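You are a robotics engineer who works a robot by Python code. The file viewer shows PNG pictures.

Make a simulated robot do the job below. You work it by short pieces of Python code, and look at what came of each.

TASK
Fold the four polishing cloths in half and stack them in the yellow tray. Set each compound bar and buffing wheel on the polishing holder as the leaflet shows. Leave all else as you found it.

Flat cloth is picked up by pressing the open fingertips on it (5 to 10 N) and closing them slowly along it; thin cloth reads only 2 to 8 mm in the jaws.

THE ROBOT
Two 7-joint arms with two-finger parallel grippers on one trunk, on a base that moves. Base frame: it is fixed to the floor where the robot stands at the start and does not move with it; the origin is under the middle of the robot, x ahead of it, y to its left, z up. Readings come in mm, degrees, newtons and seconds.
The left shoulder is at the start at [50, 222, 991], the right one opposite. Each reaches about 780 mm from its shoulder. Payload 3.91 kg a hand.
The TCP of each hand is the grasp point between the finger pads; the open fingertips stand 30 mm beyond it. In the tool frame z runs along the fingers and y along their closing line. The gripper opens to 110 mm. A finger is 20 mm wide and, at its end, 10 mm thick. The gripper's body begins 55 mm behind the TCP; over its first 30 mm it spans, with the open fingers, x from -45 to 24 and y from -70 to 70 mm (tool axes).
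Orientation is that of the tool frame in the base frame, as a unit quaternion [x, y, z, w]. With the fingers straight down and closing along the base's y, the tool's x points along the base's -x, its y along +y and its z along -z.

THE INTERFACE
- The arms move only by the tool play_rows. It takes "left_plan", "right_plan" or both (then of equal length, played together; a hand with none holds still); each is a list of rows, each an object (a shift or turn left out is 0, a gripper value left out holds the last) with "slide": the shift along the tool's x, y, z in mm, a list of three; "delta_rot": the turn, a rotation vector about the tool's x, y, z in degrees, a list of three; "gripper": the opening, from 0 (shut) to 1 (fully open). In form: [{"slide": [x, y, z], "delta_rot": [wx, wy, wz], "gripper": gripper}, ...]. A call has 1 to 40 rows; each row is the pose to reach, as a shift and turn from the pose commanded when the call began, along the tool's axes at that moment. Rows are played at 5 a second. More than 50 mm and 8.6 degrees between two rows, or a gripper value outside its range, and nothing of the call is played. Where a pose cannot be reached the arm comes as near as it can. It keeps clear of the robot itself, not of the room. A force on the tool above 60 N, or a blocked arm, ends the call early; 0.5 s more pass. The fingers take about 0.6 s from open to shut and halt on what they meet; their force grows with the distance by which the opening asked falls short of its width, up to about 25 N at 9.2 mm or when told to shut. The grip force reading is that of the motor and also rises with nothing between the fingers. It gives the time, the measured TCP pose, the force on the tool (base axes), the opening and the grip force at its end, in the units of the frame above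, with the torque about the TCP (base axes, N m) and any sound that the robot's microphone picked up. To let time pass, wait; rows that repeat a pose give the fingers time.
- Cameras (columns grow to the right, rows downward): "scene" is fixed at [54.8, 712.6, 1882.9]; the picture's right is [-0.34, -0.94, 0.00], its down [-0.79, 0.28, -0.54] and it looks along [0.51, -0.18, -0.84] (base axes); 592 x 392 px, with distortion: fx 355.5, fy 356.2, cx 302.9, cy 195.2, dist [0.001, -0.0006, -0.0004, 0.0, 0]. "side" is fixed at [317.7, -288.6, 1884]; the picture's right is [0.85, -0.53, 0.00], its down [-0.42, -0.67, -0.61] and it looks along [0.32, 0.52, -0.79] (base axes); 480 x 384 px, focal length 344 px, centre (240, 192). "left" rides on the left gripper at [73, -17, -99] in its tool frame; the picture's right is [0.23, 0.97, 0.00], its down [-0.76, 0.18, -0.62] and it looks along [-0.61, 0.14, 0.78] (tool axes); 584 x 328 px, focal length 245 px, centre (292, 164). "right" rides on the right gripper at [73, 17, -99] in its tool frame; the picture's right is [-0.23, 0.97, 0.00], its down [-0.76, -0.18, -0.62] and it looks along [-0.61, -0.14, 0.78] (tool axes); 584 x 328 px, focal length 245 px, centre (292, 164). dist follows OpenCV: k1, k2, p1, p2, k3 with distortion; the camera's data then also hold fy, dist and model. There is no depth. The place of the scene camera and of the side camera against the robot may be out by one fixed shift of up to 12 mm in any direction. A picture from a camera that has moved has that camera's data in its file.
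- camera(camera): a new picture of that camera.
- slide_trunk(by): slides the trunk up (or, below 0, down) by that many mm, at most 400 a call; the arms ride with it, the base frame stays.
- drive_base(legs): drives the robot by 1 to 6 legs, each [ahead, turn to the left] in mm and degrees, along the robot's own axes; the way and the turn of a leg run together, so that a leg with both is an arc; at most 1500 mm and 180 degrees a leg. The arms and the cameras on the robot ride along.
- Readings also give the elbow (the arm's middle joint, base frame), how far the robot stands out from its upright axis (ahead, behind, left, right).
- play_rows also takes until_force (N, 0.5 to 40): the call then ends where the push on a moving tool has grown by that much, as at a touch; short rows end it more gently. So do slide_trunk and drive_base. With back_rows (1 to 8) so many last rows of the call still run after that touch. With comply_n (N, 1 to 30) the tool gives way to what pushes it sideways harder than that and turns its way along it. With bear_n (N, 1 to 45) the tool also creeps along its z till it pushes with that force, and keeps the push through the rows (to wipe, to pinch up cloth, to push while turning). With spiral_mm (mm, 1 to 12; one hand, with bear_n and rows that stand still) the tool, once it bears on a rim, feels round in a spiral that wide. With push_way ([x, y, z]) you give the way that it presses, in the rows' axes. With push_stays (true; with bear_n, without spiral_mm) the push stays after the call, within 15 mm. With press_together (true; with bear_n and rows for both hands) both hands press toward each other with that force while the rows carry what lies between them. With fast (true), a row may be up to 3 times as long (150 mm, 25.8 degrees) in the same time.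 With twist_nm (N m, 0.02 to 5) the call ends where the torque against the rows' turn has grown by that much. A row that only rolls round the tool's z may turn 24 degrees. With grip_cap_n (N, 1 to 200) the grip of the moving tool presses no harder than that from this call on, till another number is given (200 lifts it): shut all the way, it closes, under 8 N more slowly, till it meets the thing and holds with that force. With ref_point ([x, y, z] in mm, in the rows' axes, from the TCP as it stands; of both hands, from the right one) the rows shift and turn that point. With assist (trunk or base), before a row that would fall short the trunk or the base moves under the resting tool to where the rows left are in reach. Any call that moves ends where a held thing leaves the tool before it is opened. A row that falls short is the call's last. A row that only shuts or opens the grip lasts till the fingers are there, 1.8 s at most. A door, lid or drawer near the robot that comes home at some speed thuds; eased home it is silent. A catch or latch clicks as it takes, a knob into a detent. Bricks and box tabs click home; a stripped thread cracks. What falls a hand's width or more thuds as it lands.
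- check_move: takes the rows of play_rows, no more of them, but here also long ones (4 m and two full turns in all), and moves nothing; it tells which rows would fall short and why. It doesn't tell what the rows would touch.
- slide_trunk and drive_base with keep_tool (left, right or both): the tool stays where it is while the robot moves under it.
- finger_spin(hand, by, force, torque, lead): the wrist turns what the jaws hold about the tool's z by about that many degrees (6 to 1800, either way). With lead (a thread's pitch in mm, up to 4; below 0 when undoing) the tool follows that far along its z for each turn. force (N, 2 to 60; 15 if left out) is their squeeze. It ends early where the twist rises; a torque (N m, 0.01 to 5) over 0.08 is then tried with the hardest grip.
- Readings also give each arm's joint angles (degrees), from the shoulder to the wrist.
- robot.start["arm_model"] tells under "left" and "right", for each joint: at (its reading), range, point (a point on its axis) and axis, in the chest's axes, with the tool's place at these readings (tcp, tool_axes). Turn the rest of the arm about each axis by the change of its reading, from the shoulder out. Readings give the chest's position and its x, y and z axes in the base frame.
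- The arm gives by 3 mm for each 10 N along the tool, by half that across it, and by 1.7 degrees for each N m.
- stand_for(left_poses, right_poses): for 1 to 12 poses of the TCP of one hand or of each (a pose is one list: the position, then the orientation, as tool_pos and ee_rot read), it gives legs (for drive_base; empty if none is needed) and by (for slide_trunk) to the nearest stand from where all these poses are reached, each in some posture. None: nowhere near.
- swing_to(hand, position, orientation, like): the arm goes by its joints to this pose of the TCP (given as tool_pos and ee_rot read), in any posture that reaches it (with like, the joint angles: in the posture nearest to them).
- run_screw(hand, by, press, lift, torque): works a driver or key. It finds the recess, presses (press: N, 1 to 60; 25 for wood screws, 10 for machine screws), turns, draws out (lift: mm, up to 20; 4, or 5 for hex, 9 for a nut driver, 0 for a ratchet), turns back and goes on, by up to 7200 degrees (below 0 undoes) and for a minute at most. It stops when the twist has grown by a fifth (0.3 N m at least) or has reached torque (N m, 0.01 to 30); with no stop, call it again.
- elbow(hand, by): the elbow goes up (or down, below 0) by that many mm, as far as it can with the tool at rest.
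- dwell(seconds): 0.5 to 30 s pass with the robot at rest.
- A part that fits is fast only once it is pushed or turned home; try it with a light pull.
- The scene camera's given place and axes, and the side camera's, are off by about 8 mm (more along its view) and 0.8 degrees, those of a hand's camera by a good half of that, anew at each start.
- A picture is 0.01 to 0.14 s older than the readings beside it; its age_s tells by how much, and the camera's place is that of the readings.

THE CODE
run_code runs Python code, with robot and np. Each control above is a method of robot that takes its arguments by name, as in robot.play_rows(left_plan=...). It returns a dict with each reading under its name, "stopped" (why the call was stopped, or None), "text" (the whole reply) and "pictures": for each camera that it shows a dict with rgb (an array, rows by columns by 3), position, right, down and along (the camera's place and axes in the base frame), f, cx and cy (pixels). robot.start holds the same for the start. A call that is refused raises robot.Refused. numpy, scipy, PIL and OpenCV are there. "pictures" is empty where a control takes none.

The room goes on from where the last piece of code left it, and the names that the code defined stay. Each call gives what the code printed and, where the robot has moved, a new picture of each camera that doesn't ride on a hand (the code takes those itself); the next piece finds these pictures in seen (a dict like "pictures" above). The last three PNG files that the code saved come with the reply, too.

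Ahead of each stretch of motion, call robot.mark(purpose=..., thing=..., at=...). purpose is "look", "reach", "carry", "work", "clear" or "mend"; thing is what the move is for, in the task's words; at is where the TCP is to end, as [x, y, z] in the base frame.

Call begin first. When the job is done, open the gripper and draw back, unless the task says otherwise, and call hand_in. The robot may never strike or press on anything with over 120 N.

Request:
begin()

```text
The code runs in /workdir/runs/start0.
time: 0.0
left_tool_pos: [400.5, 226.7, 992.9]
left_ee_rot: [0.0, 1.0, 0.0, 0.0]
left_wrist_force: [0.0, 0.0, 0.0]
left_torque: [0.0, 0.0, 0.0]
left_width: 109.9
left_grip_force: 0.1
left_joint angles: [134.3, 48.8, -110.6, 102.0, 120.4, -97.9, 50.2]
left_elbow: [205.0, 434.0, 1133.0]
right_tool_pos: [335.8, -60.9, 1025.5]
right_ee_rot: [0.0, 1.0, 0.0, -0.001]
right_wrist_force: [0.0, 0.0, 0.0]
right_torque: [0.0, 0.0, 0.0]
right_width: 109.9
right_grip_force: 0.0
right_joint angles: [129.0, 26.3, -91.0, 102.5, -52.1, 97.8, -101.4]
right_elbow: [265.0, -336.0, 1164.0]
trunk travel left (down, up): [-233.0, 249.0]
robot x, y, heading: [0.7, 1.5, -0.0]
stands out: [450.0, 290.0, 500.0, 390.0]
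chest position: [-0.0, 0.0, 991.2]
chest axes: [[1.0, 0.0, 0.0], [0.0, 1.0, 0.0], [0.0, 0.0, 1.0]]
at 0 s; pictures: scene, side
```

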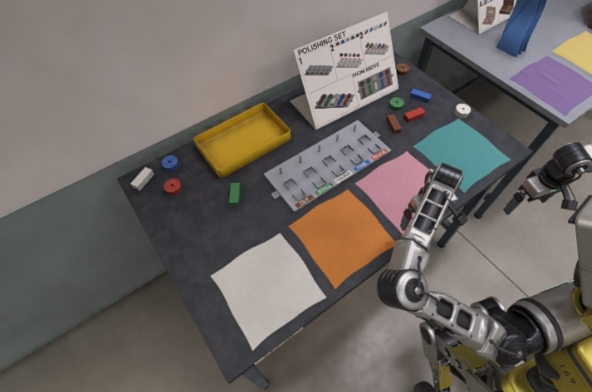

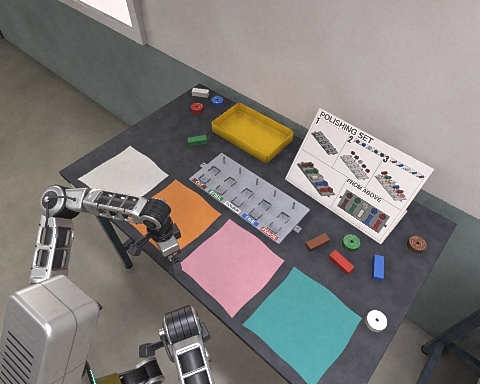

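```python
import numpy as np, cv2, json
from PIL import Image
print(robot.start.keys())
print({k:(v.keys()) for k,v in robot.start['pictures'].items()})
print(robot.start['arm_model'])
P={}
for c in ['scene','side','left','right']:
    r=robot.camera(camera=c)
    P[c]=r['pictures'][c]
    print(c,{k:v for k,v in P[c].items() if k!='rgb'})
def up(im,s=3,box=None):
    if box: im=im[box[1]:box[3],box[0]:box[2]]
    return cv2.resize(im,None,fx=s,fy=s,interpolation=cv2.INTER_CUBIC)
def save(im,n): Image.fromarray(im).save(n)
save(up(P['side']['rgb'],3),'side.png')
save(up(P['scene']['rgb'],3),'scene.png')
save(np.vstack([up(P['left']['rgb'],2),up(P['right']['rgb'],2)]),'hands.png')
```

```text
dict_keys(['stopped', 'text', 'time', 'left_tool_pos', 'left_ee_rot', 'left_wrist_force', 'left_torque', 'left_width', 'left_grip_force', 'left_joint angles', 'left_elbow', 'right_tool_pos', 'right_ee_rot', 'right_wrist_force', 'right_torque', 'right_width', 'right_grip_force', 'right_joint angles', 'right_elbow', 'trunk travel left (down, up)', 'robot x, y, heading', 'stands out', 'chest position', 'chest axes', 'pictures', 'arm_model'])
{'scene': dict_keys(['position', 'right', 'down', 'along', 'f', 'cx', 'cy', 'fy', 'dist', 'model', 'age_s', 'rgb']), 'right': dict_keys(['position', 'right', 'down', 'along', 'f', 'cx', 'cy', 'age_s', 'rgb']), 'left': dict_keys(['position', 'right', 'down', 'along', 'f', 'cx', 'cy', 'age_s', 'rgb']), 'side': dict_keys(['position', 'right', 'down', 'along', 'f', 'cx', 'cy', 'age_s', 'rgb'])}
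{'left': {'at': [134.31, 48.75, -110.61, 102.03, 120.38, -97.94, 50.2], 'range': [[-66.0, 170.0], [-23.0, 147.0], [-147.0, 147.0], [2.0, 144.0], [-164.0, 164.0], [-115.0, 115.0], [-172.0, 172.0]], 'point': [[50.0, 157.8, 0.0], [50.0, 222.2, 0.0], [92.1, 289.4, 41.1], [205.4, 433.7, 141.9], [276.2, 375.7, 164.6], [400.5, 226.8, 191.7], [400.5, 226.8, 136.7]], 'axis': [[0.0, -1.0, 0.0], [-0.6985, 0.0, 0.7156], [-0.4718, -0.7519, -0.4605], [0.4644, 0.2321, -0.8547], [-0.6347, 0.7602, -0.1384], [-0.7677, -0.6408, 0.0006], [0.0003, 0.0005, 1.0]], 'slides': [False, False, False, False, False, False, False], 'tcp': [400.5, 226.7, 1.7], 'tool_axes': [[-1.0, -0.0009, 0.0003], [-0.0009, 1.0, -0.0005], [-0.0003, -0.0005, -1.0]]}, 'right': {'at': [128.96, 26.25, -91.02, 102.55, -52.09, 97.79, -101.36], 'range': [[-66.0, 170.0], [-23.0, 147.0], [-147.0, 147.0], [2.0, 144.0], [-164.0, 164.0], [-115.0, 115.0], [-172.0, 172.0]], 'point': [[50.0, -157.8, 0.0], [50.0, -222.2, 0.0], [112.3, -261.7, 50.4], [264.6, -335.9, 173.1], [297.8, -251.2, 197.8], [336.0, -60.9, 224.3], [335.9, -60.9, 169.3]], 'axis': [[0.0, -1.0, 0.0], [0.6288, 0.0, -0.7775], [0.6973, -0.4423, 0.564], [-0.6226, 0.016, 0.7824], [0.1952, 0.9714, 0.1354], [-0.9804, 0.1968, 0.0011], [-0.0011, 0.0001, -1.0]], 'slides': [False, False, False, False, False, False, False], 'tcp': [335.8, -60.9, 34.3], 'tool_axes': [[-1.0, -0.0001, 0.0011], [-0.0001, 1.0, 0.0001], [-0.0011, 0.0001, -1.0]]}}
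scene {'position': array([  54.8,  712.6, 1882.9]), 'right': array([-0.3353, -0.9421,  0.    ]), 'down': array([-0.7916,  0.2817, -0.5423]), 'along': array([ 0.5109, -0.1818, -0.8402]), 'f': 355.5, 'cx': 302.9, 'cy': 195.2, 'fy': 356.2, 'dist': array([ 0.001 , -0.0006, -0.0004,  0.    ,  0.    ]), 'model': 'radial', 'age_s': 0.099}
side {'position': array([ 317.7, -288.6, 1884. ]), 'right': array([ 0.8496, -0.5275,  0.    ]), 'down': array([-0.4174, -0.6723, -0.6114]), 'along': array([ 0.3225,  0.5194, -0.7913]), 'f': 343.9, 'cx': 240.0, 'cy': 192.0, 'age_s': 0.106}
left {'position': array([ 326.5,  209.9, 1092.2]), 'right': array([-2.280e-01,  9.736e-01, -4.000e-04]), 'down': array([0.7618, 0.1786, 0.6227]), 'along': array([ 0.6063,  0.1417, -0.7824]), 'f': 244.8, 'cx': 292.0, 'cy': 164.0, 'age_s': 0.084}
right {'position': array([ 262.9,  -43.8, 1123.6]), 'right': array([ 2.274e-01,  9.738e-01, -3.000e-04]), 'down': array([ 0.7623, -0.1778,  0.6223]), 'along': array([ 0.6059, -0.1417, -0.7828]), 'f': 244.8, 'cx': 292.0, 'cy': 164.0, 'age_s': 0.11}
at 0 s; pictures: side.png, scene.png, hands.png
```

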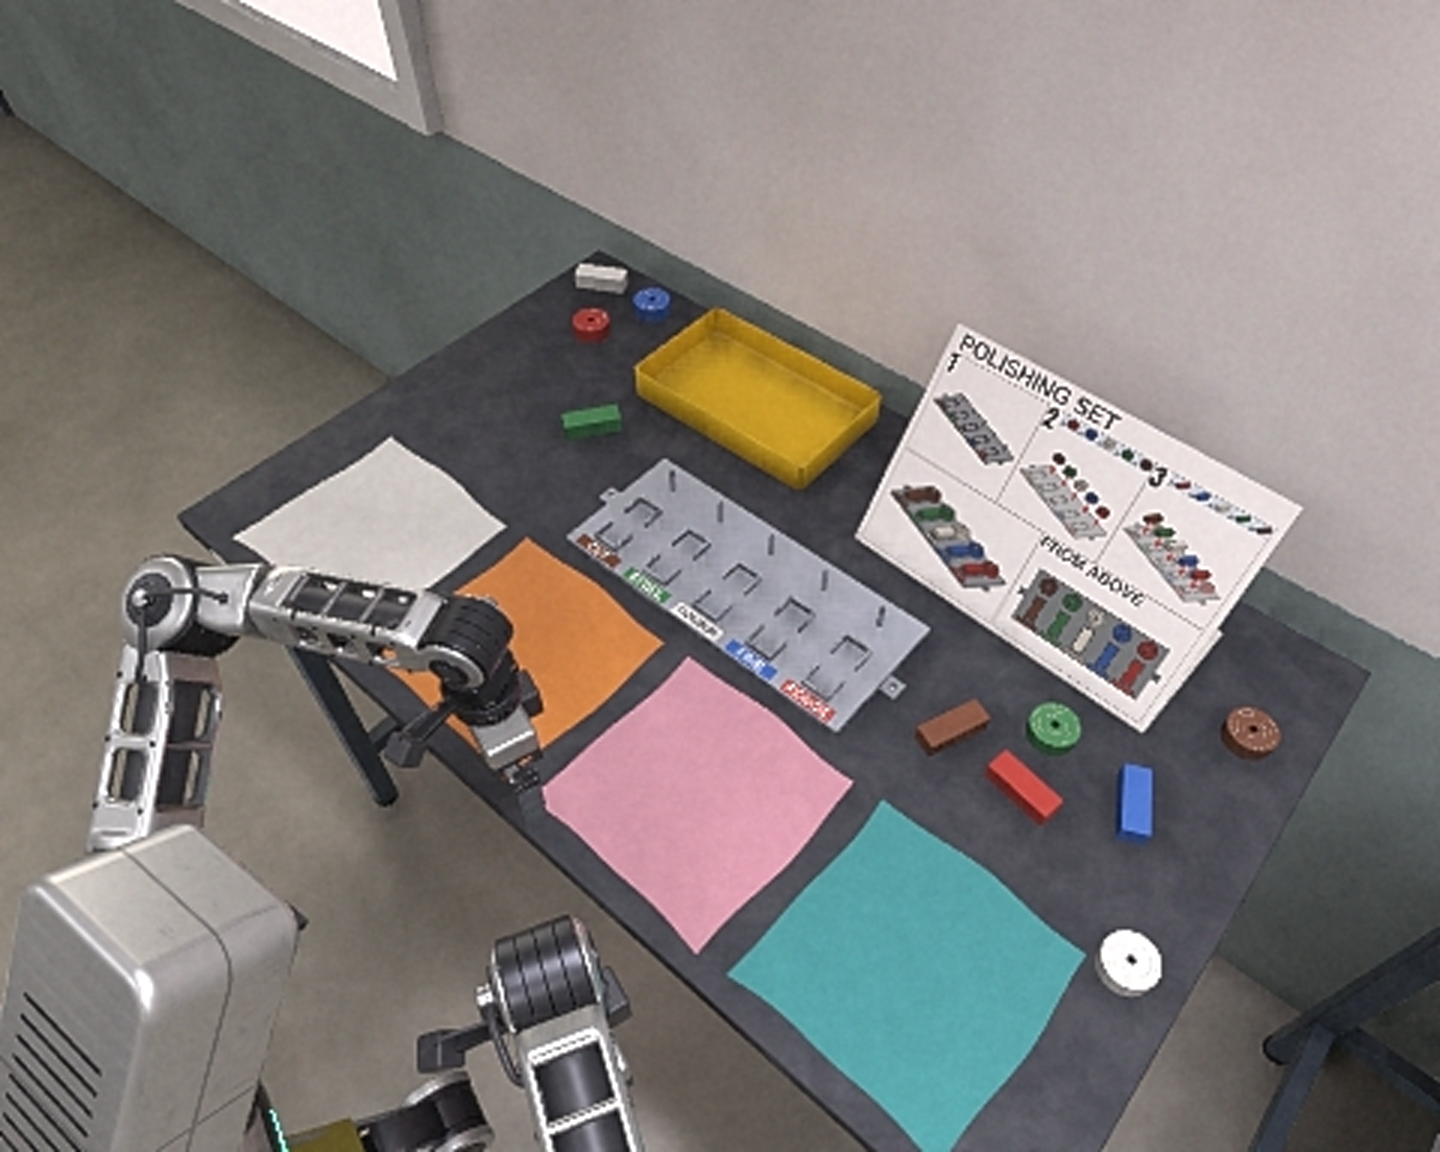

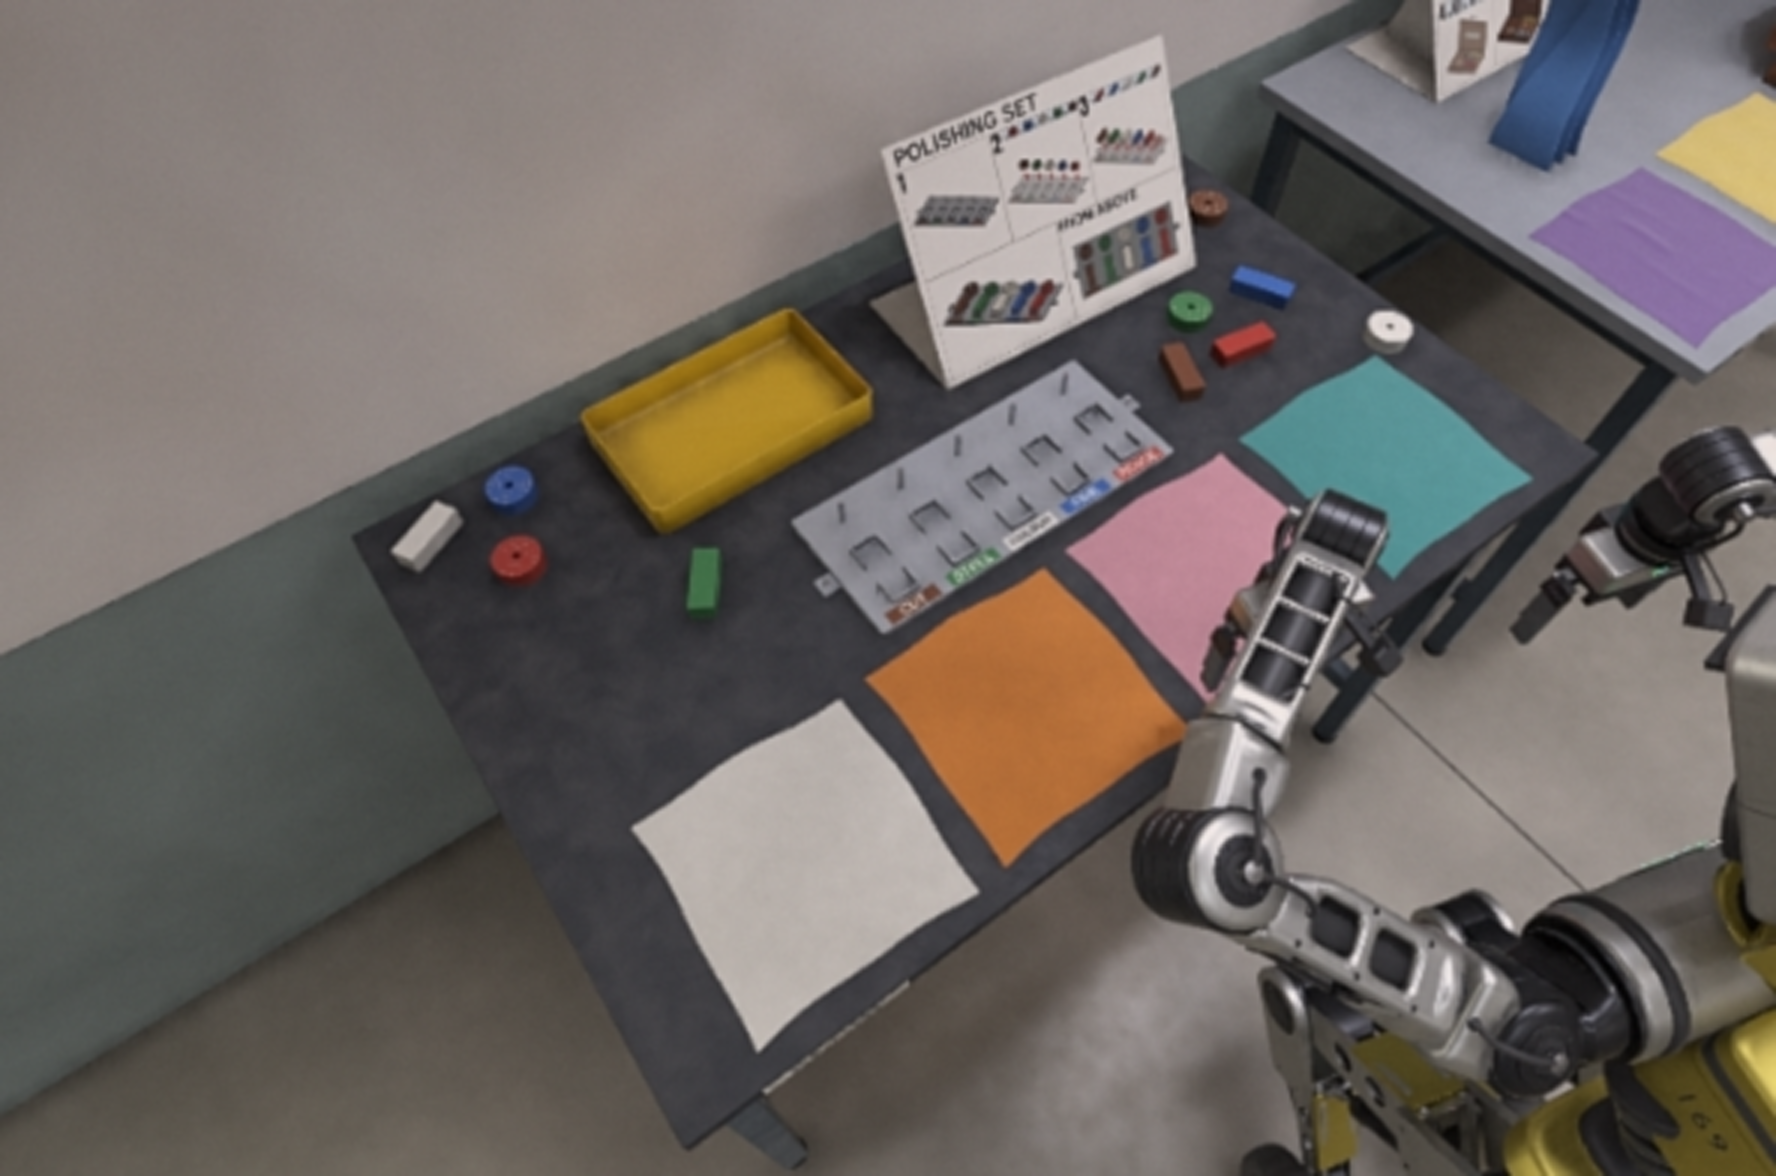

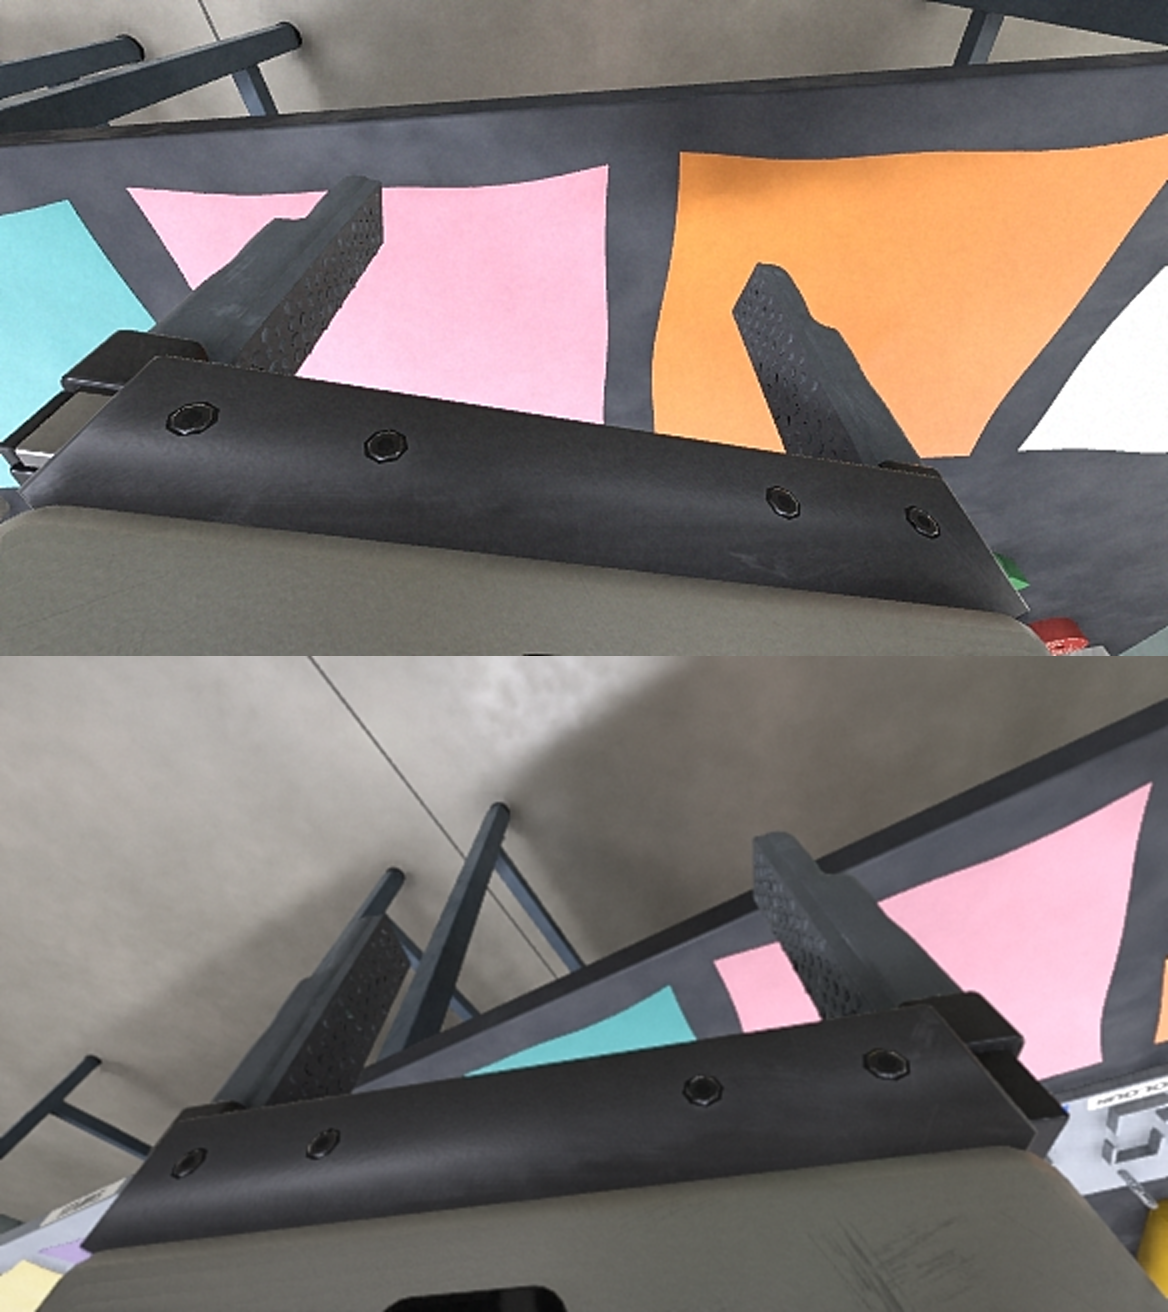

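```python
def grab(c,n=1):
    ims=[];p=None
    for i in range(n):
        p=robot.camera(camera=c)['pictures'][c]; ims.append(p['rgb'].astype(np.float32))
    p=dict(p); p['rgb']=np.clip(np.mean(ims,0)+.5,0,255).astype(np.uint8); return p
A0={c:grab(c,10) for c in ['scene','side']}
A0['left']=grab('left',3);A0['right']=grab('right',3)
def upl(im,s=3,box=None):
    if box: im=im[box[1]:box[3],box[0]:box[2]]
    return cv2.resize(im,None,fx=s,fy=s,interpolation=cv2.INTER_LANCZOS4)
save(upl(A0['side']['rgb'],9,(280,100,440,250)),'a.png')
save(upl(A0['scene']['rgb'],10,(285,5,410,135)),'b.png')
save(upl(A0['side']['rgb'],10,(180,145,320,255)),'c.png')
```

```text
at 0 s; pictures: a.png, b.png, c.png
```

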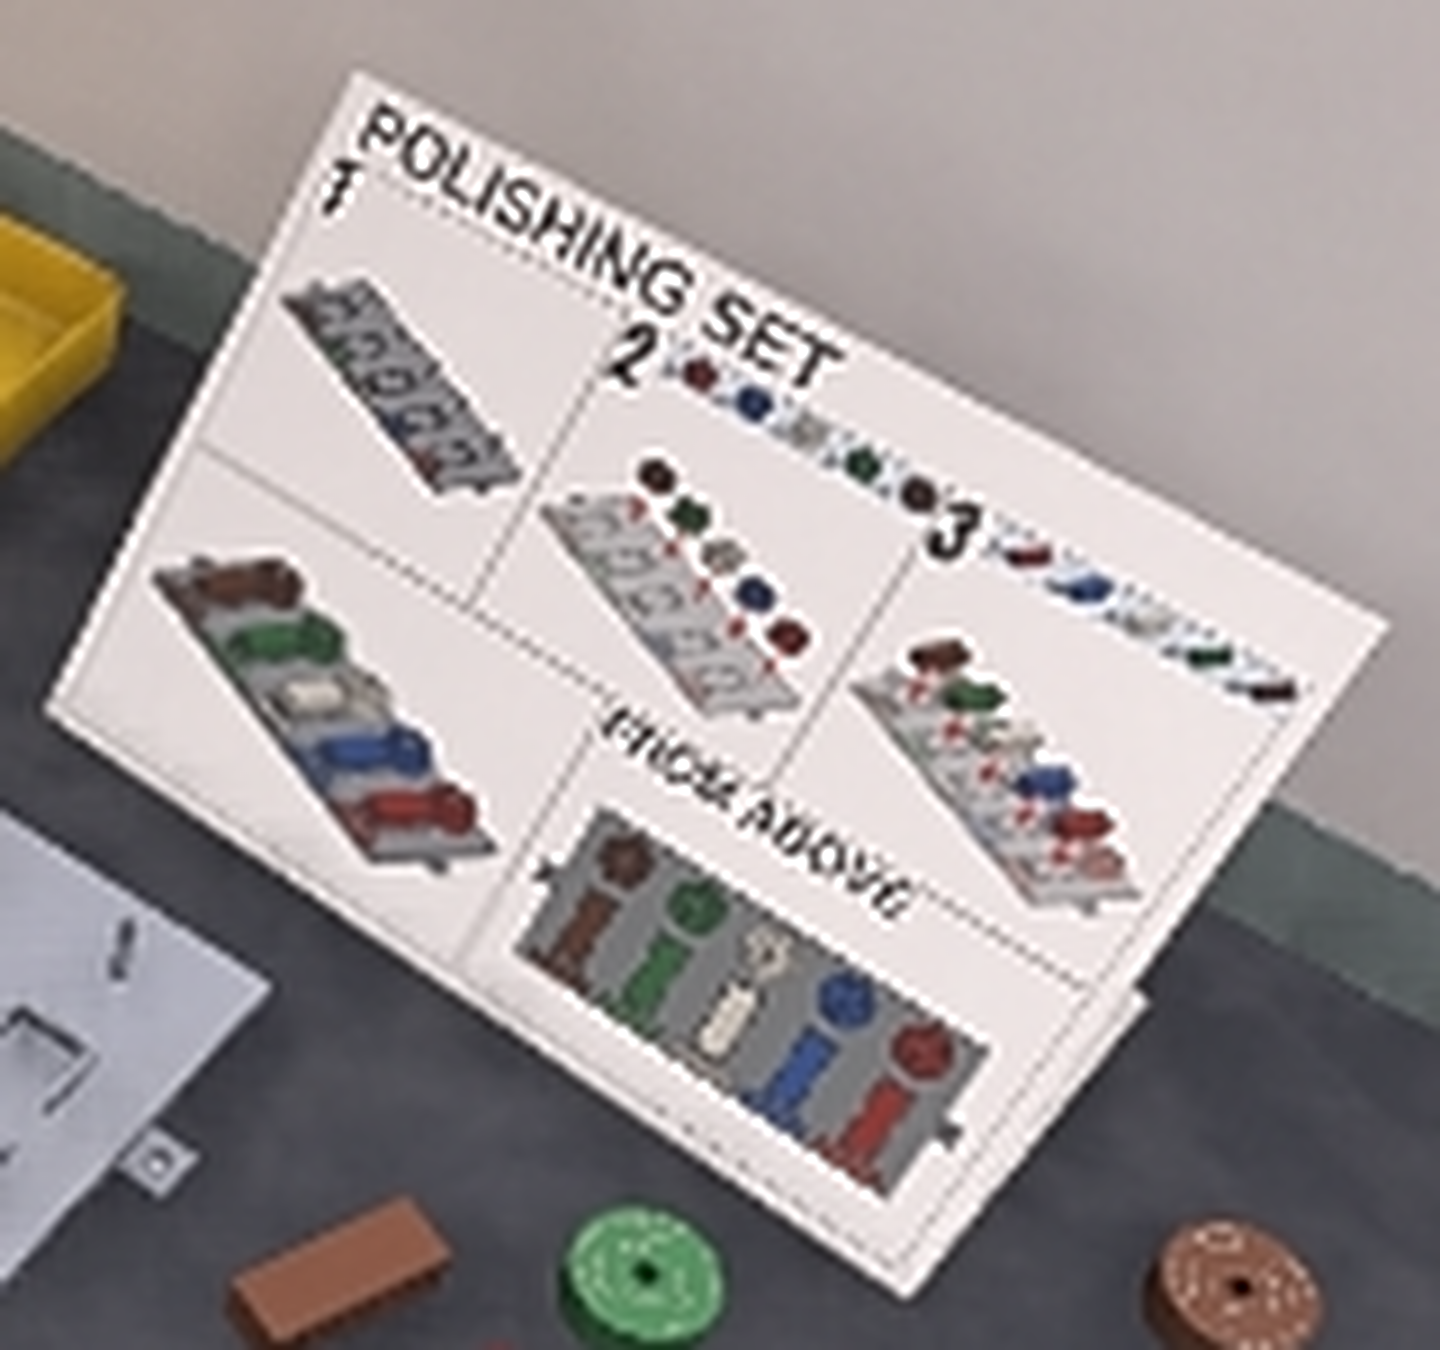

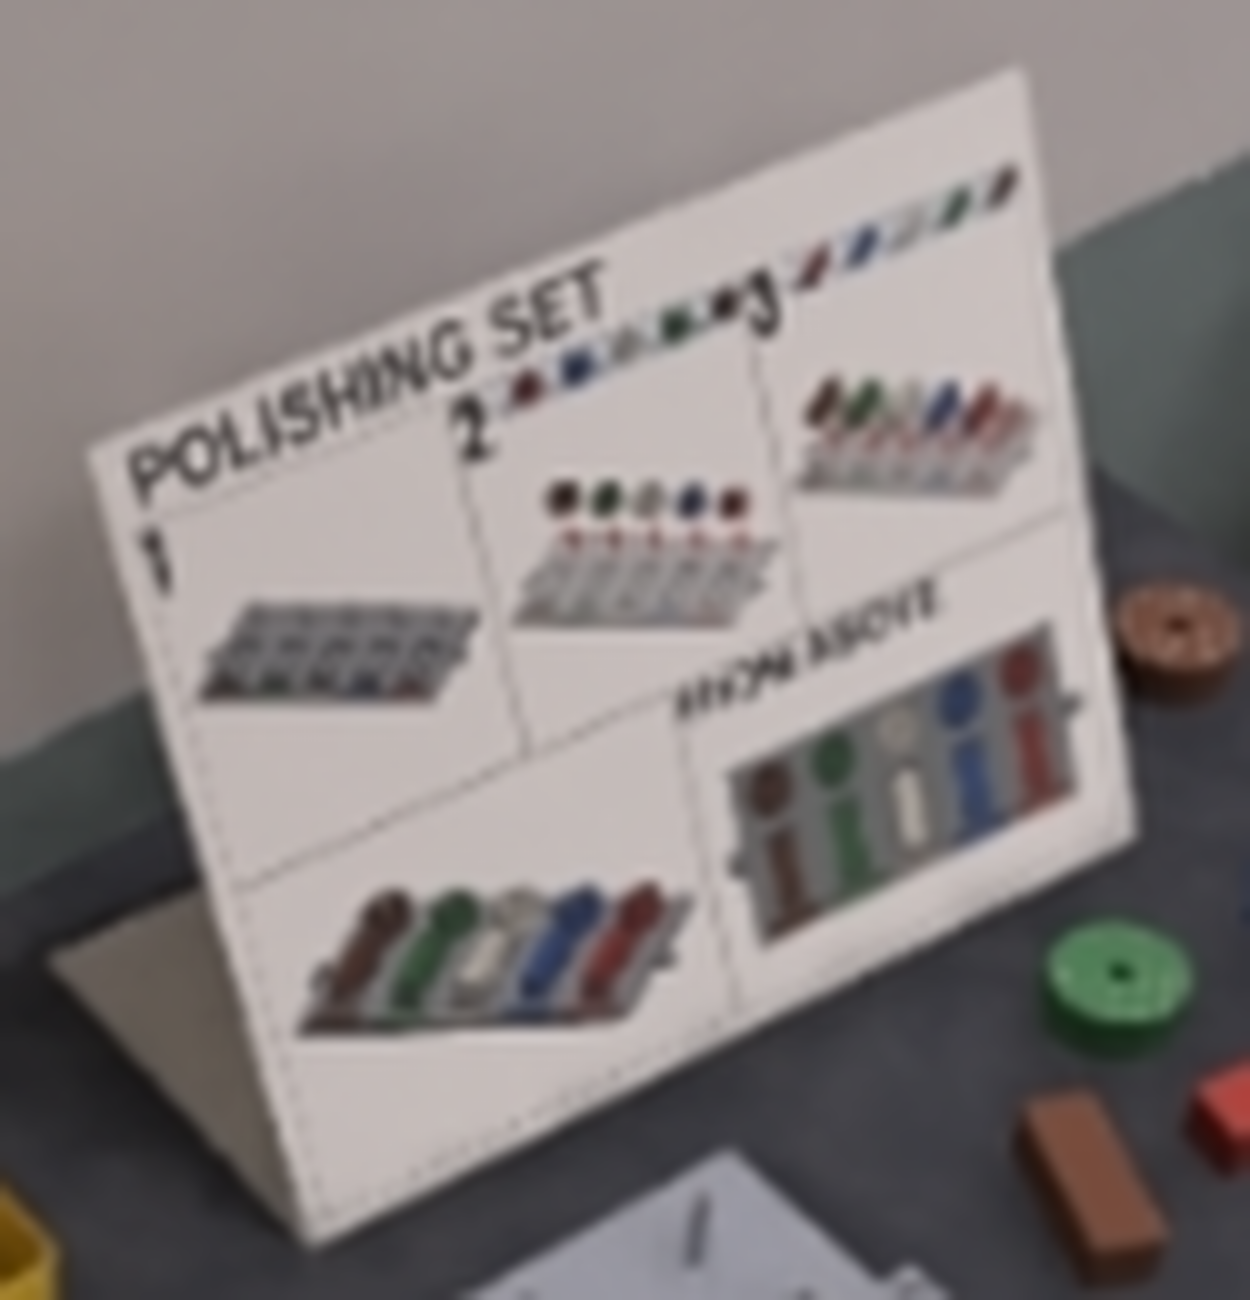

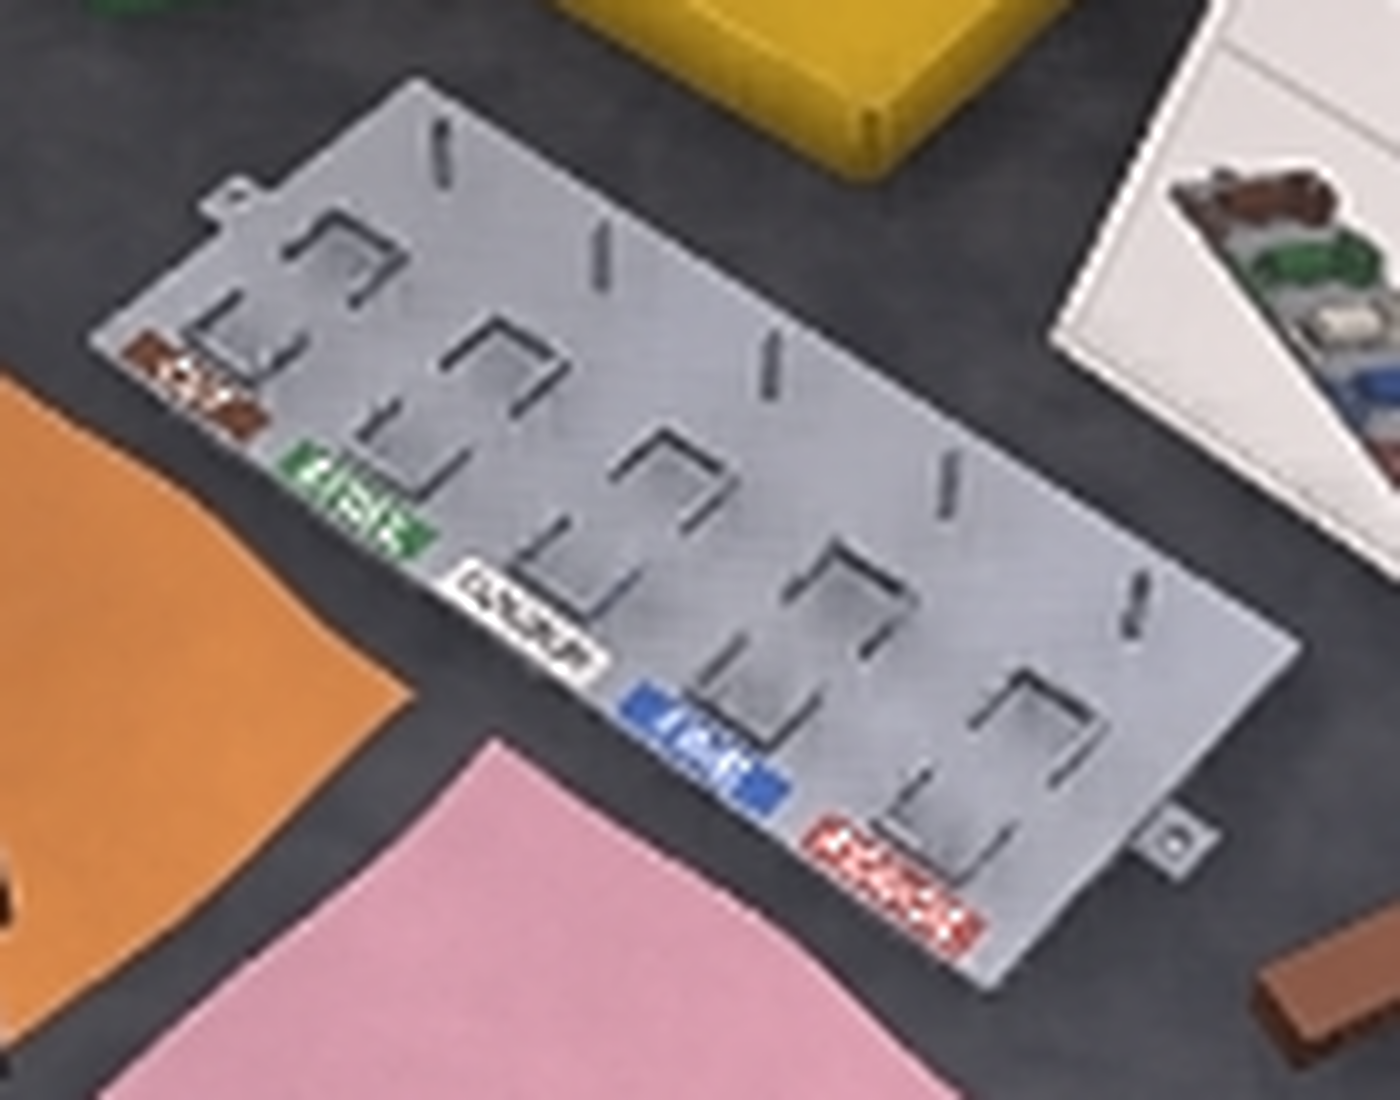

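```python
from scipy.spatial.transform import Rotation as Rot
from scipy.optimize import least_squares
def camR(p):
    R=np.array([p['right'],p['down'],p['along']],float)
    U,_,Vt=np.linalg.svd(R); return U@Vt
def ray(p,u,v):
    d=np.array([(u-p['cx'])/p['f'],(v-p['cy'])/p.get('fy',p['f']),1.0])
    d=camR(p).T@d
    return np.array(p['position'],float),d/np.linalg.norm(d)
def proj(p,X):
    X=np.asarray(X,float)
    c=(X-np.array(p['position']))@camR(p).T
    return np.stack([p['cx']+p['f']*c[...,0]/c[...,2],p['cy']+p.get('fy',p['f'])*c[...,1]/c[...,2]],-1)
def onz(p,u,v,z):
    o,d=ray(p,u,v); return o+d*(z-o[2])/d[2]
def tri(obs):
    A=np.zeros((3,3));b=np.zeros(3);rs=[]
    for p,u,v in obs:
        o,d=ray(p,u,v);M=np.eye(3)-np.outer(d,d);A+=M;b+=M@o;rs.append((o,M))
    X=np.linalg.solve(A,b)
    return X,[round(float(np.linalg.norm(M@(X-o))),1) for o,M in rs]
def f3(x,y,s=3): return ((x+.5)/s-.5,(y+.5)/s-.5)
pairs={
'white_fl':((634,828),(391,437)),'white_fr':((839,700),(506,526)),'white_nl':((757,1052),(235,539)),
'or_fl':((866,680),(526,537)),'or_fr':((1045,569),(664,644)),
'pk_fl':((1066,550),(688,656)),'pk_fr':((1222,454),(854,782)),
'te_fl':((1240,439),(884,800)),'te_fr':((1375,356),(1086,956)),'te_nl':((1394,578),(728,974)),
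'tab_fl':((353,537),(600,250)),'tab_nl':((688,1148),(179,516)),
'h_fl':((792,521),(665,458)),'h_fr':((1073,361),(930,629)),'h_nl':((884,632),(566,537)),'h_nr':((1173,451),(836,731))}
np.set_printoptions(precision=1,suppress=True)
for k,(a,b) in pairs.items():
    print(k,*tri([(A0['scene'],*f3(*a)),(A0['side'],*f3(*b))]))
# hands
print('pk_nl',tri([(A0['left'],*f3(608,165,2)),(A0['right'],*f3(1151,781-656,2))]))
print('pk_nr',tri([(A0['left'],*f3(126,187,2)),(A0['right'],*f3(715,960-656,2))]),tri([(A0['left'],*f3(126,187,2)),(A0['right'],*f3(715,960-656,2)),(A0['side'],*f3(697,953))]))
print('te_nl',tri([(A0['left'],*f3(69,200,2)),(A0['right'],*f3(671,985-656,2))]))
```

```text
white_fl [484.  841.2 865.3] [12.7, 12.7]
white_fr [552.3 608.3 862.2] [12.1, 12.1]
white_nl [246.5 781.2 852.7] [13.5, 13.5]
or_fl [564.9 574.4 865.2] [11.1, 11.1]
or_fr [633.2 336.5 863.9] [10.5, 10.5]
pk_fl [647.5 304.5 867.4] [10.3, 10.3]
pk_fr [714.1  67.6 870.7] [8.6, 8.6]
te_fl [729.1  34.1 869.2] [8.3, 8.3]
te_fr [ 794.5 -200.8  871.1] [7.9, 7.9]
te_nl [490.8 -31.6 867.3] [7.2, 7.2]
tab_fl [ 935.7 1075.5  869.4] [13.6, 13.6]
tab_nl [193.7 857.1 854.5] [12.1, 12.1]
h_fl [782.6 592.3 878.9] [11.9, 11.9]
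h_fr [908.7 179.7 878.5] [10.5, 10.5]
h_nl [606.9 538.9 876.5] [12.4, 12.4]
h_nr [732.3 126.2 877.8] [9.6, 9.6]
pk_nl (array([412.4, 242.5, 842. ]), [0.2, 0.2])
pk_nr (array([479.3,  -0.5, 845.1]), [1.1, 1.1]) (array([474.2,   2. , 850.3]), [3.3, 3.2, 3.4])
te_nl (array([494.8, -33.1, 844.6]), [0.9, 0.9])
at 0 s; pictures: none, as the robot has not moved
```

```python
S0=robot.start
def tool(r,h): return np.array(r[h+'_tool_pos'],float),Rot.from_quat(r[h+'_ee_rot']).as_matrix()
def drawpts(p,pts,s,box,col=(255,0,0),im=None):
    if im is None: im=upl(p['rgb'],s,box).copy()
    for X in pts:
        u,v=proj(p,X); cv2.circle(im,(int(round((u-box[0]+.5)*s-.5)),int(round((v-box[1]+.5)*s-.5))),3,col,-1)
    return im
def tips(r,h):
    t,R=tool(r,h);w=r[h+'_width']/2
    return [t+R@np.array([x,sy*y,30]) for sy in(-1,1) for x in(-10,10) for y in (w,w+10)]
T=tips(S0,'left')+tips(S0,'right')
save(drawpts(A0['scene'],T,7,(380,130,592,260)),'a.png')
save(drawpts(A0['side'],T,7,(110,180,240,384)),'b.png')
save(np.vstack([drawpts(A0['left'],tips(S0,'left'),4,(100,60,460,240)),drawpts(A0['right'],tips(S0,'right'),4,(100,60,460,240))]),'c.png')
```

```text
at 0 s; pictures: a.png, b.png, c.png
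```

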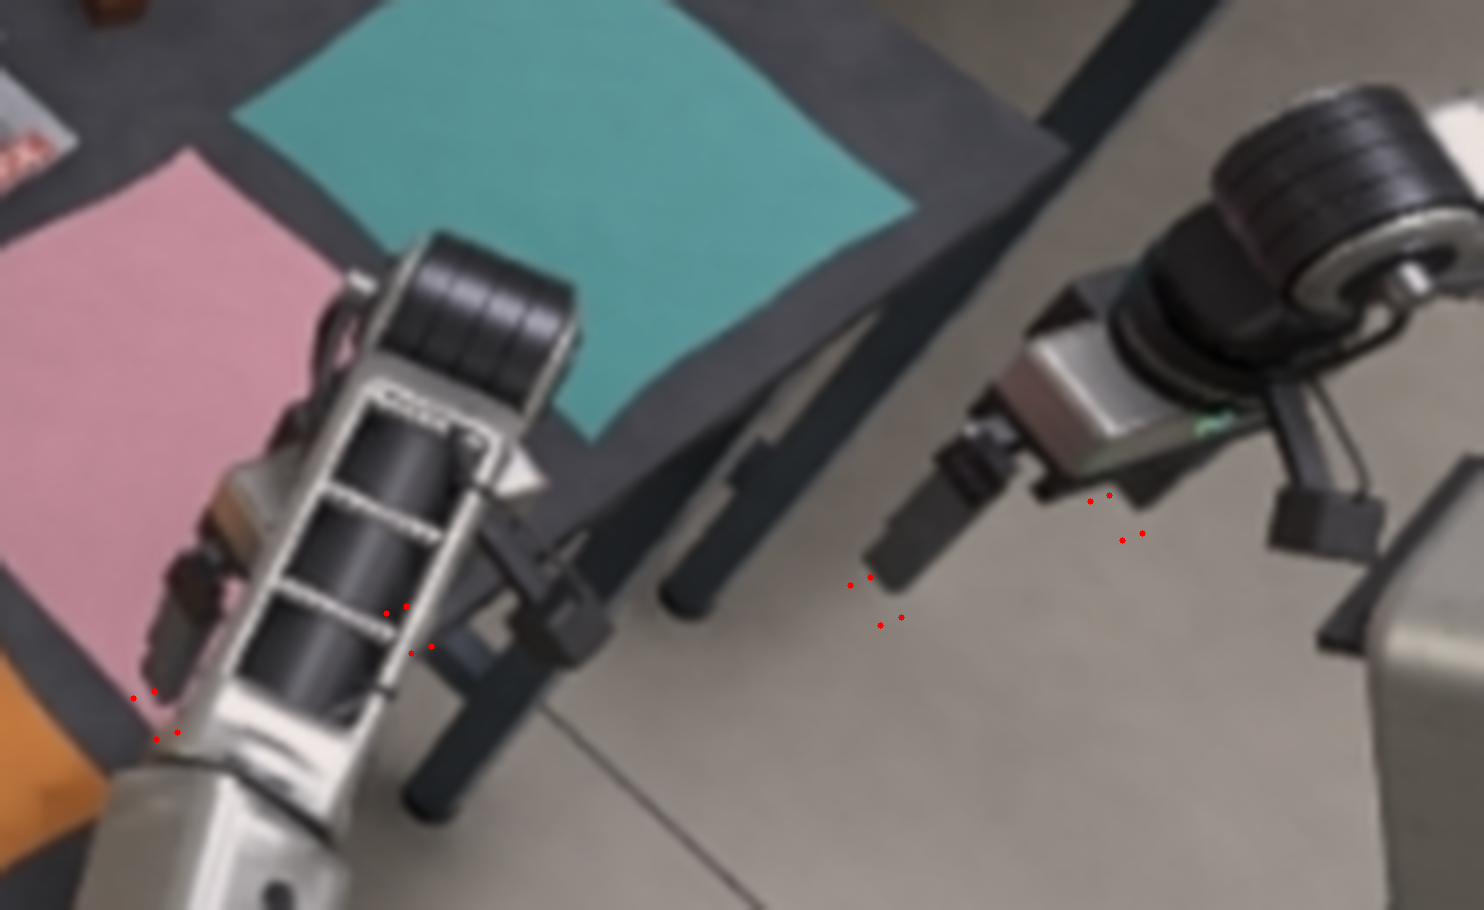

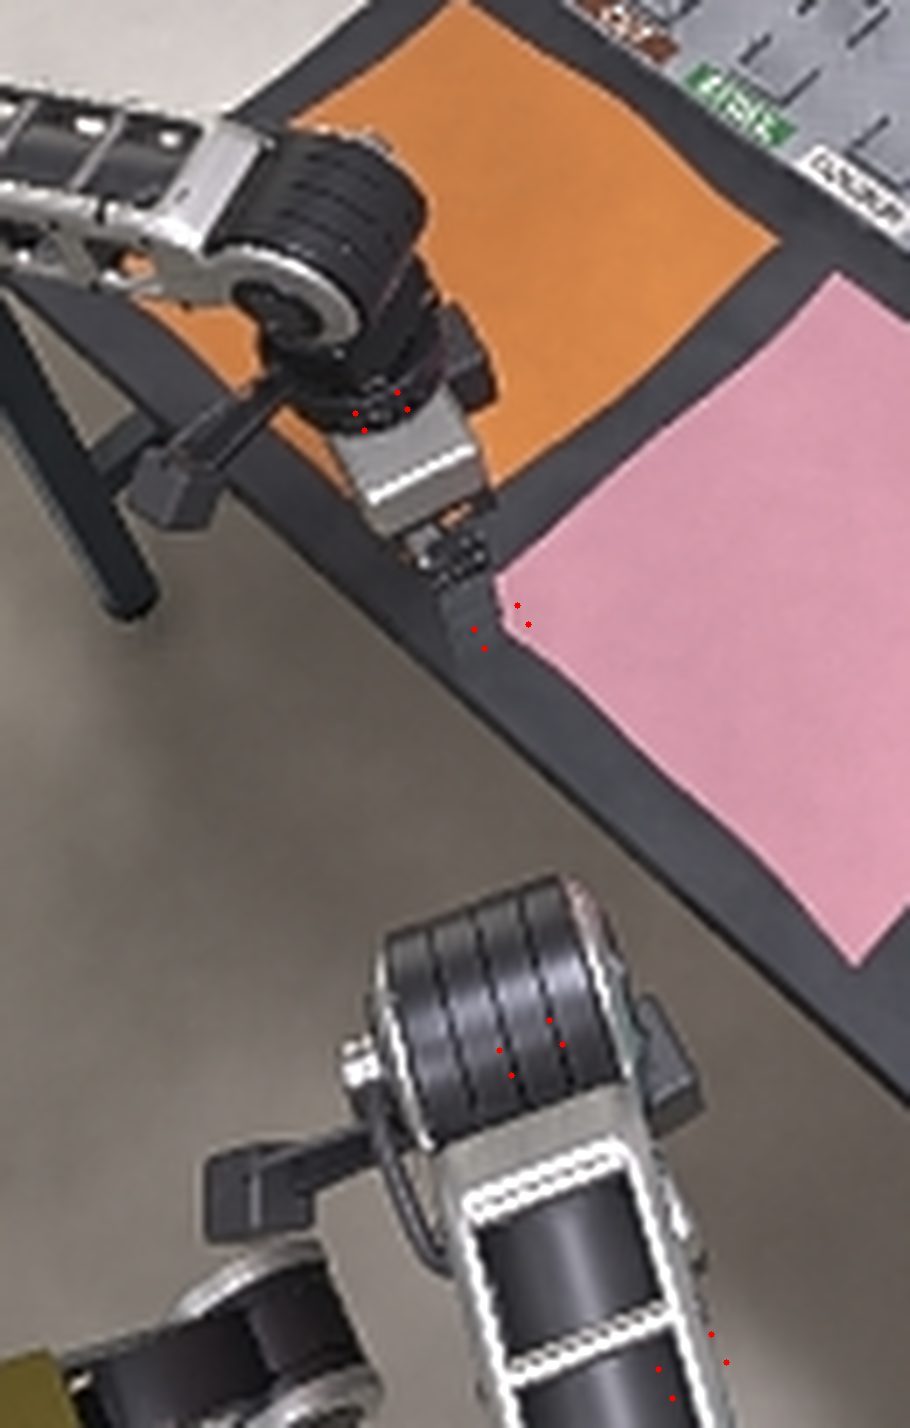

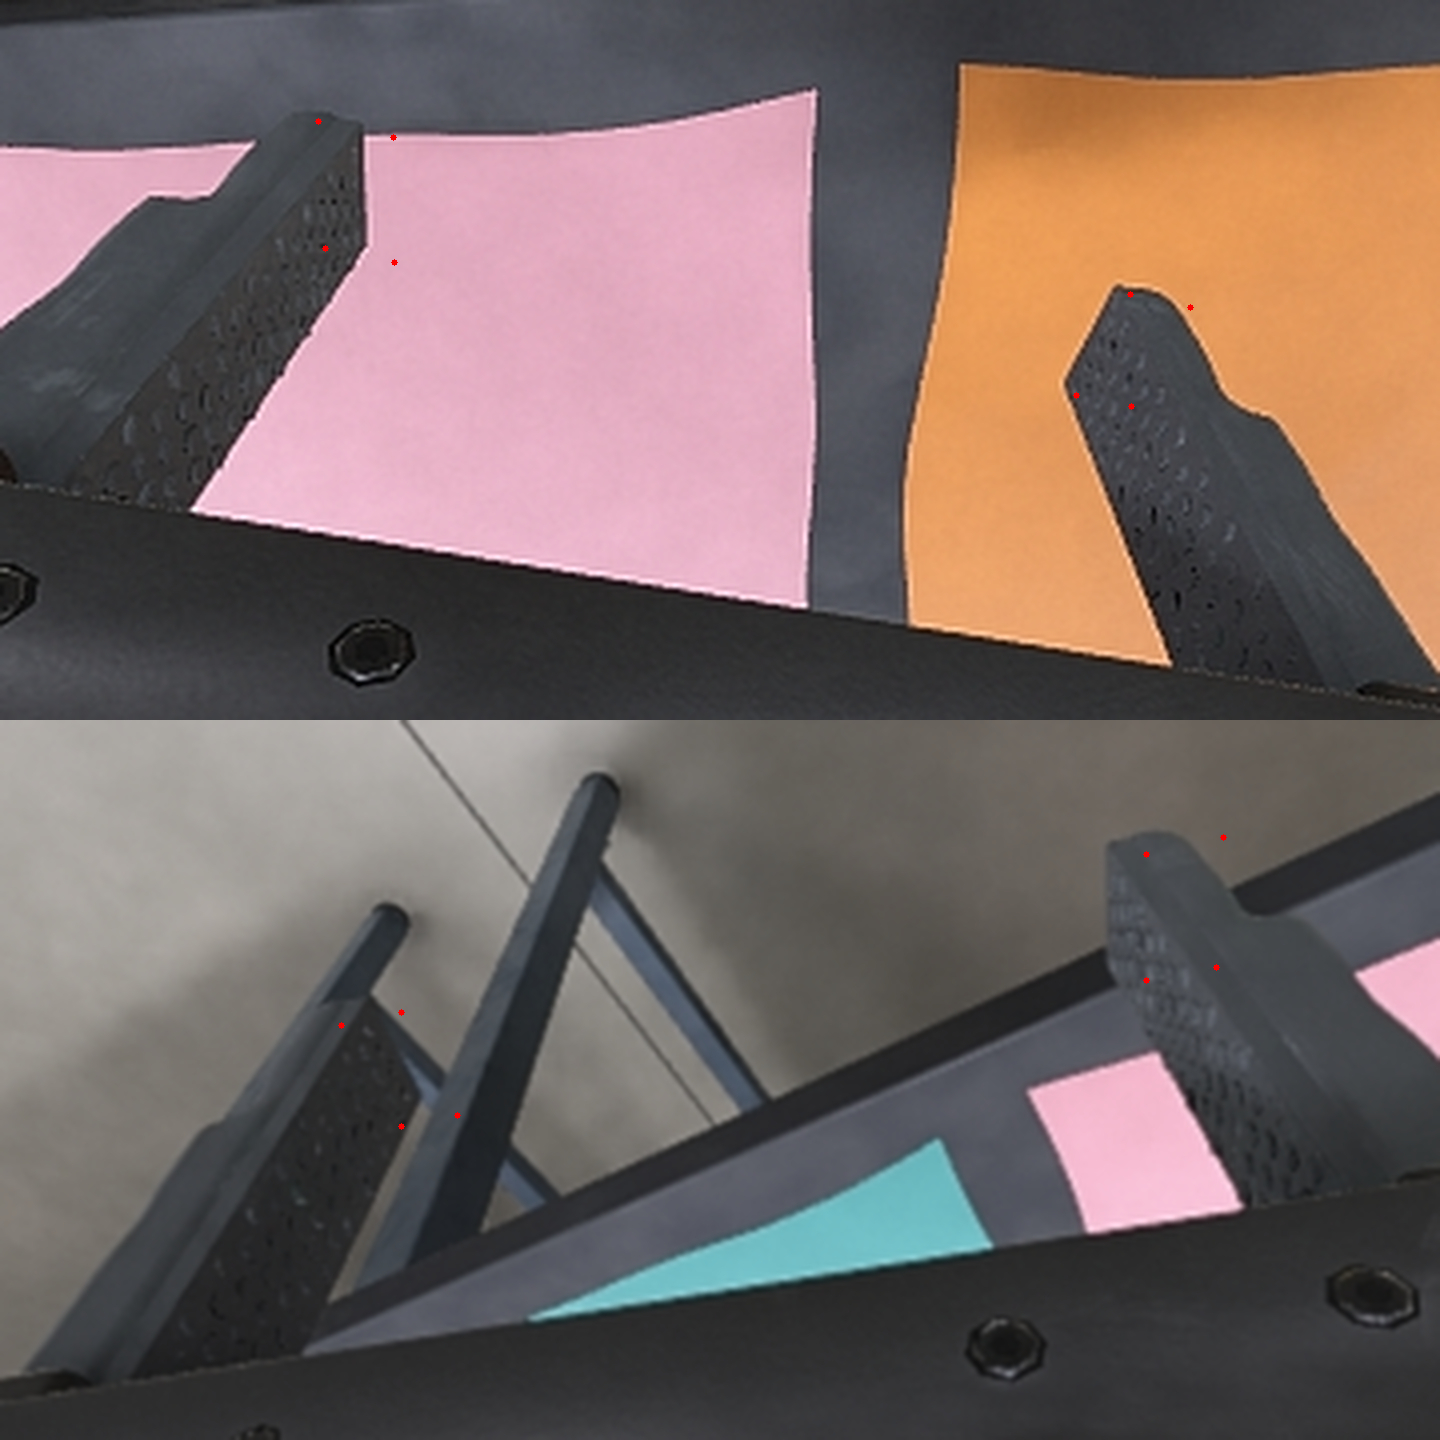

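```python
def subpix(p,u,v,w=3):
    g=cv2.cvtColor(p['rgb'],cv2.COLOR_RGB2GRAY).astype(np.float32)
    g=cv2.resize(g,None,fx=4,fy=4,interpolation=cv2.INTER_CUBIC)
    c=np.array([[[(u+.5)*4-.5,(v+.5)*4-.5]]],np.float32)
    cv2.cornerSubPix(g,c,(w*4,w*4),(-1,-1),(cv2.TERM_CRITERIA_EPS+cv2.TERM_CRITERIA_COUNT,50,.01))
    return ((c[0,0,0]+.5)/4-.5,(c[0,0,1]+.5)/4-.5)
def sheet(items,name,r=10,s=9,cols=8):
    tiles=[]
    for lab,p,u,v in items:
        M=np.array([[s,0,(r-u)*s],[0,s,(r-v)*s]],float)
        t=cv2.warpAffine(p['rgb'],M,(2*r*s,2*r*s),flags=cv2.INTER_CUBIC)
        cv2.drawMarker(t,(r*s,r*s),(255,0,0),cv2.MARKER_CROSS,8,1)
        cv2.putText(t,lab,(2,12),cv2.FONT_HERSHEY_SIMPLEX,.45,(255,255,0),1)
        tiles.append(t)
    while len(tiles)%cols: tiles.append(np.zeros_like(tiles[0]))
    save(np.vstack([np.hstack(tiles[i:i+cols]) for i in range(0,len(tiles),cols)]),name)
raw=[]
for k,(a,b) in pairs.items():
    raw.append(('scene',k,*f3(*a)));raw.append(('side',k,*f3(*b)))
raw+=[('scene','white_nr',*f3(979,892)),('scene','or_nl',*f3(1006,867)),('scene','te_nr',*f3(1531,479)),('scene','tab_nr',*f3(1597,452)),
('side','pk_nr',*f3(697,953)),('side','tab_fr',*f3(1370,672)),
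('left','pk_nl',*f3(608,165,2)),('left','pk_nr',*f3(126,187,2)),('left','te_nl',*f3(69,200,2)),('left','or_nr',*f3(680,152,2)),('left','white_fr',*f3(1018,451,2)),
('right','pk_nl',*f3(1151,781-656,2)),('right','pk_nr',*f3(715,960-656,2)),('right','te_nl',*f3(671,985-656,2))]
ref=[(c,k,*subpix(A0[c],u,v)) for c,k,u,v in raw]
sheet([(c[:2]+' '+k,A0[c],u,v) for c,k,u,v in ref],'a.png')
def fb(x,y,s,box): return (box[0]+(x+.5)/s-.5,box[1]+(y+.5)/s-.5)
fing=[('left',(10,-1),*fb(362,124,4,(100,60))),('left',(-10,-1),*fb(367,245,4,(100,60))),('left',(10,1),*fb(1117,286,4,(100,60))),('left',(-10,1),*fb(1065,383,4,(100,60))),
('right',(10,-1),*fb(368,272,4,(100,60))),('right',(-10,-1),*fb(421,373,4,(100,60))),('right',(10,1),*fb(1107,125,4,(100,60))),('right',(-10,1),*fb(1108,245,4,(100,60)))]
sheet([(c+str(k),A0[c],u,v) for c,k,u,v in fing],'b.png',r=16,s=10,cols=4)
```

```text
at 0 s; pictures: a.png, b.png
```

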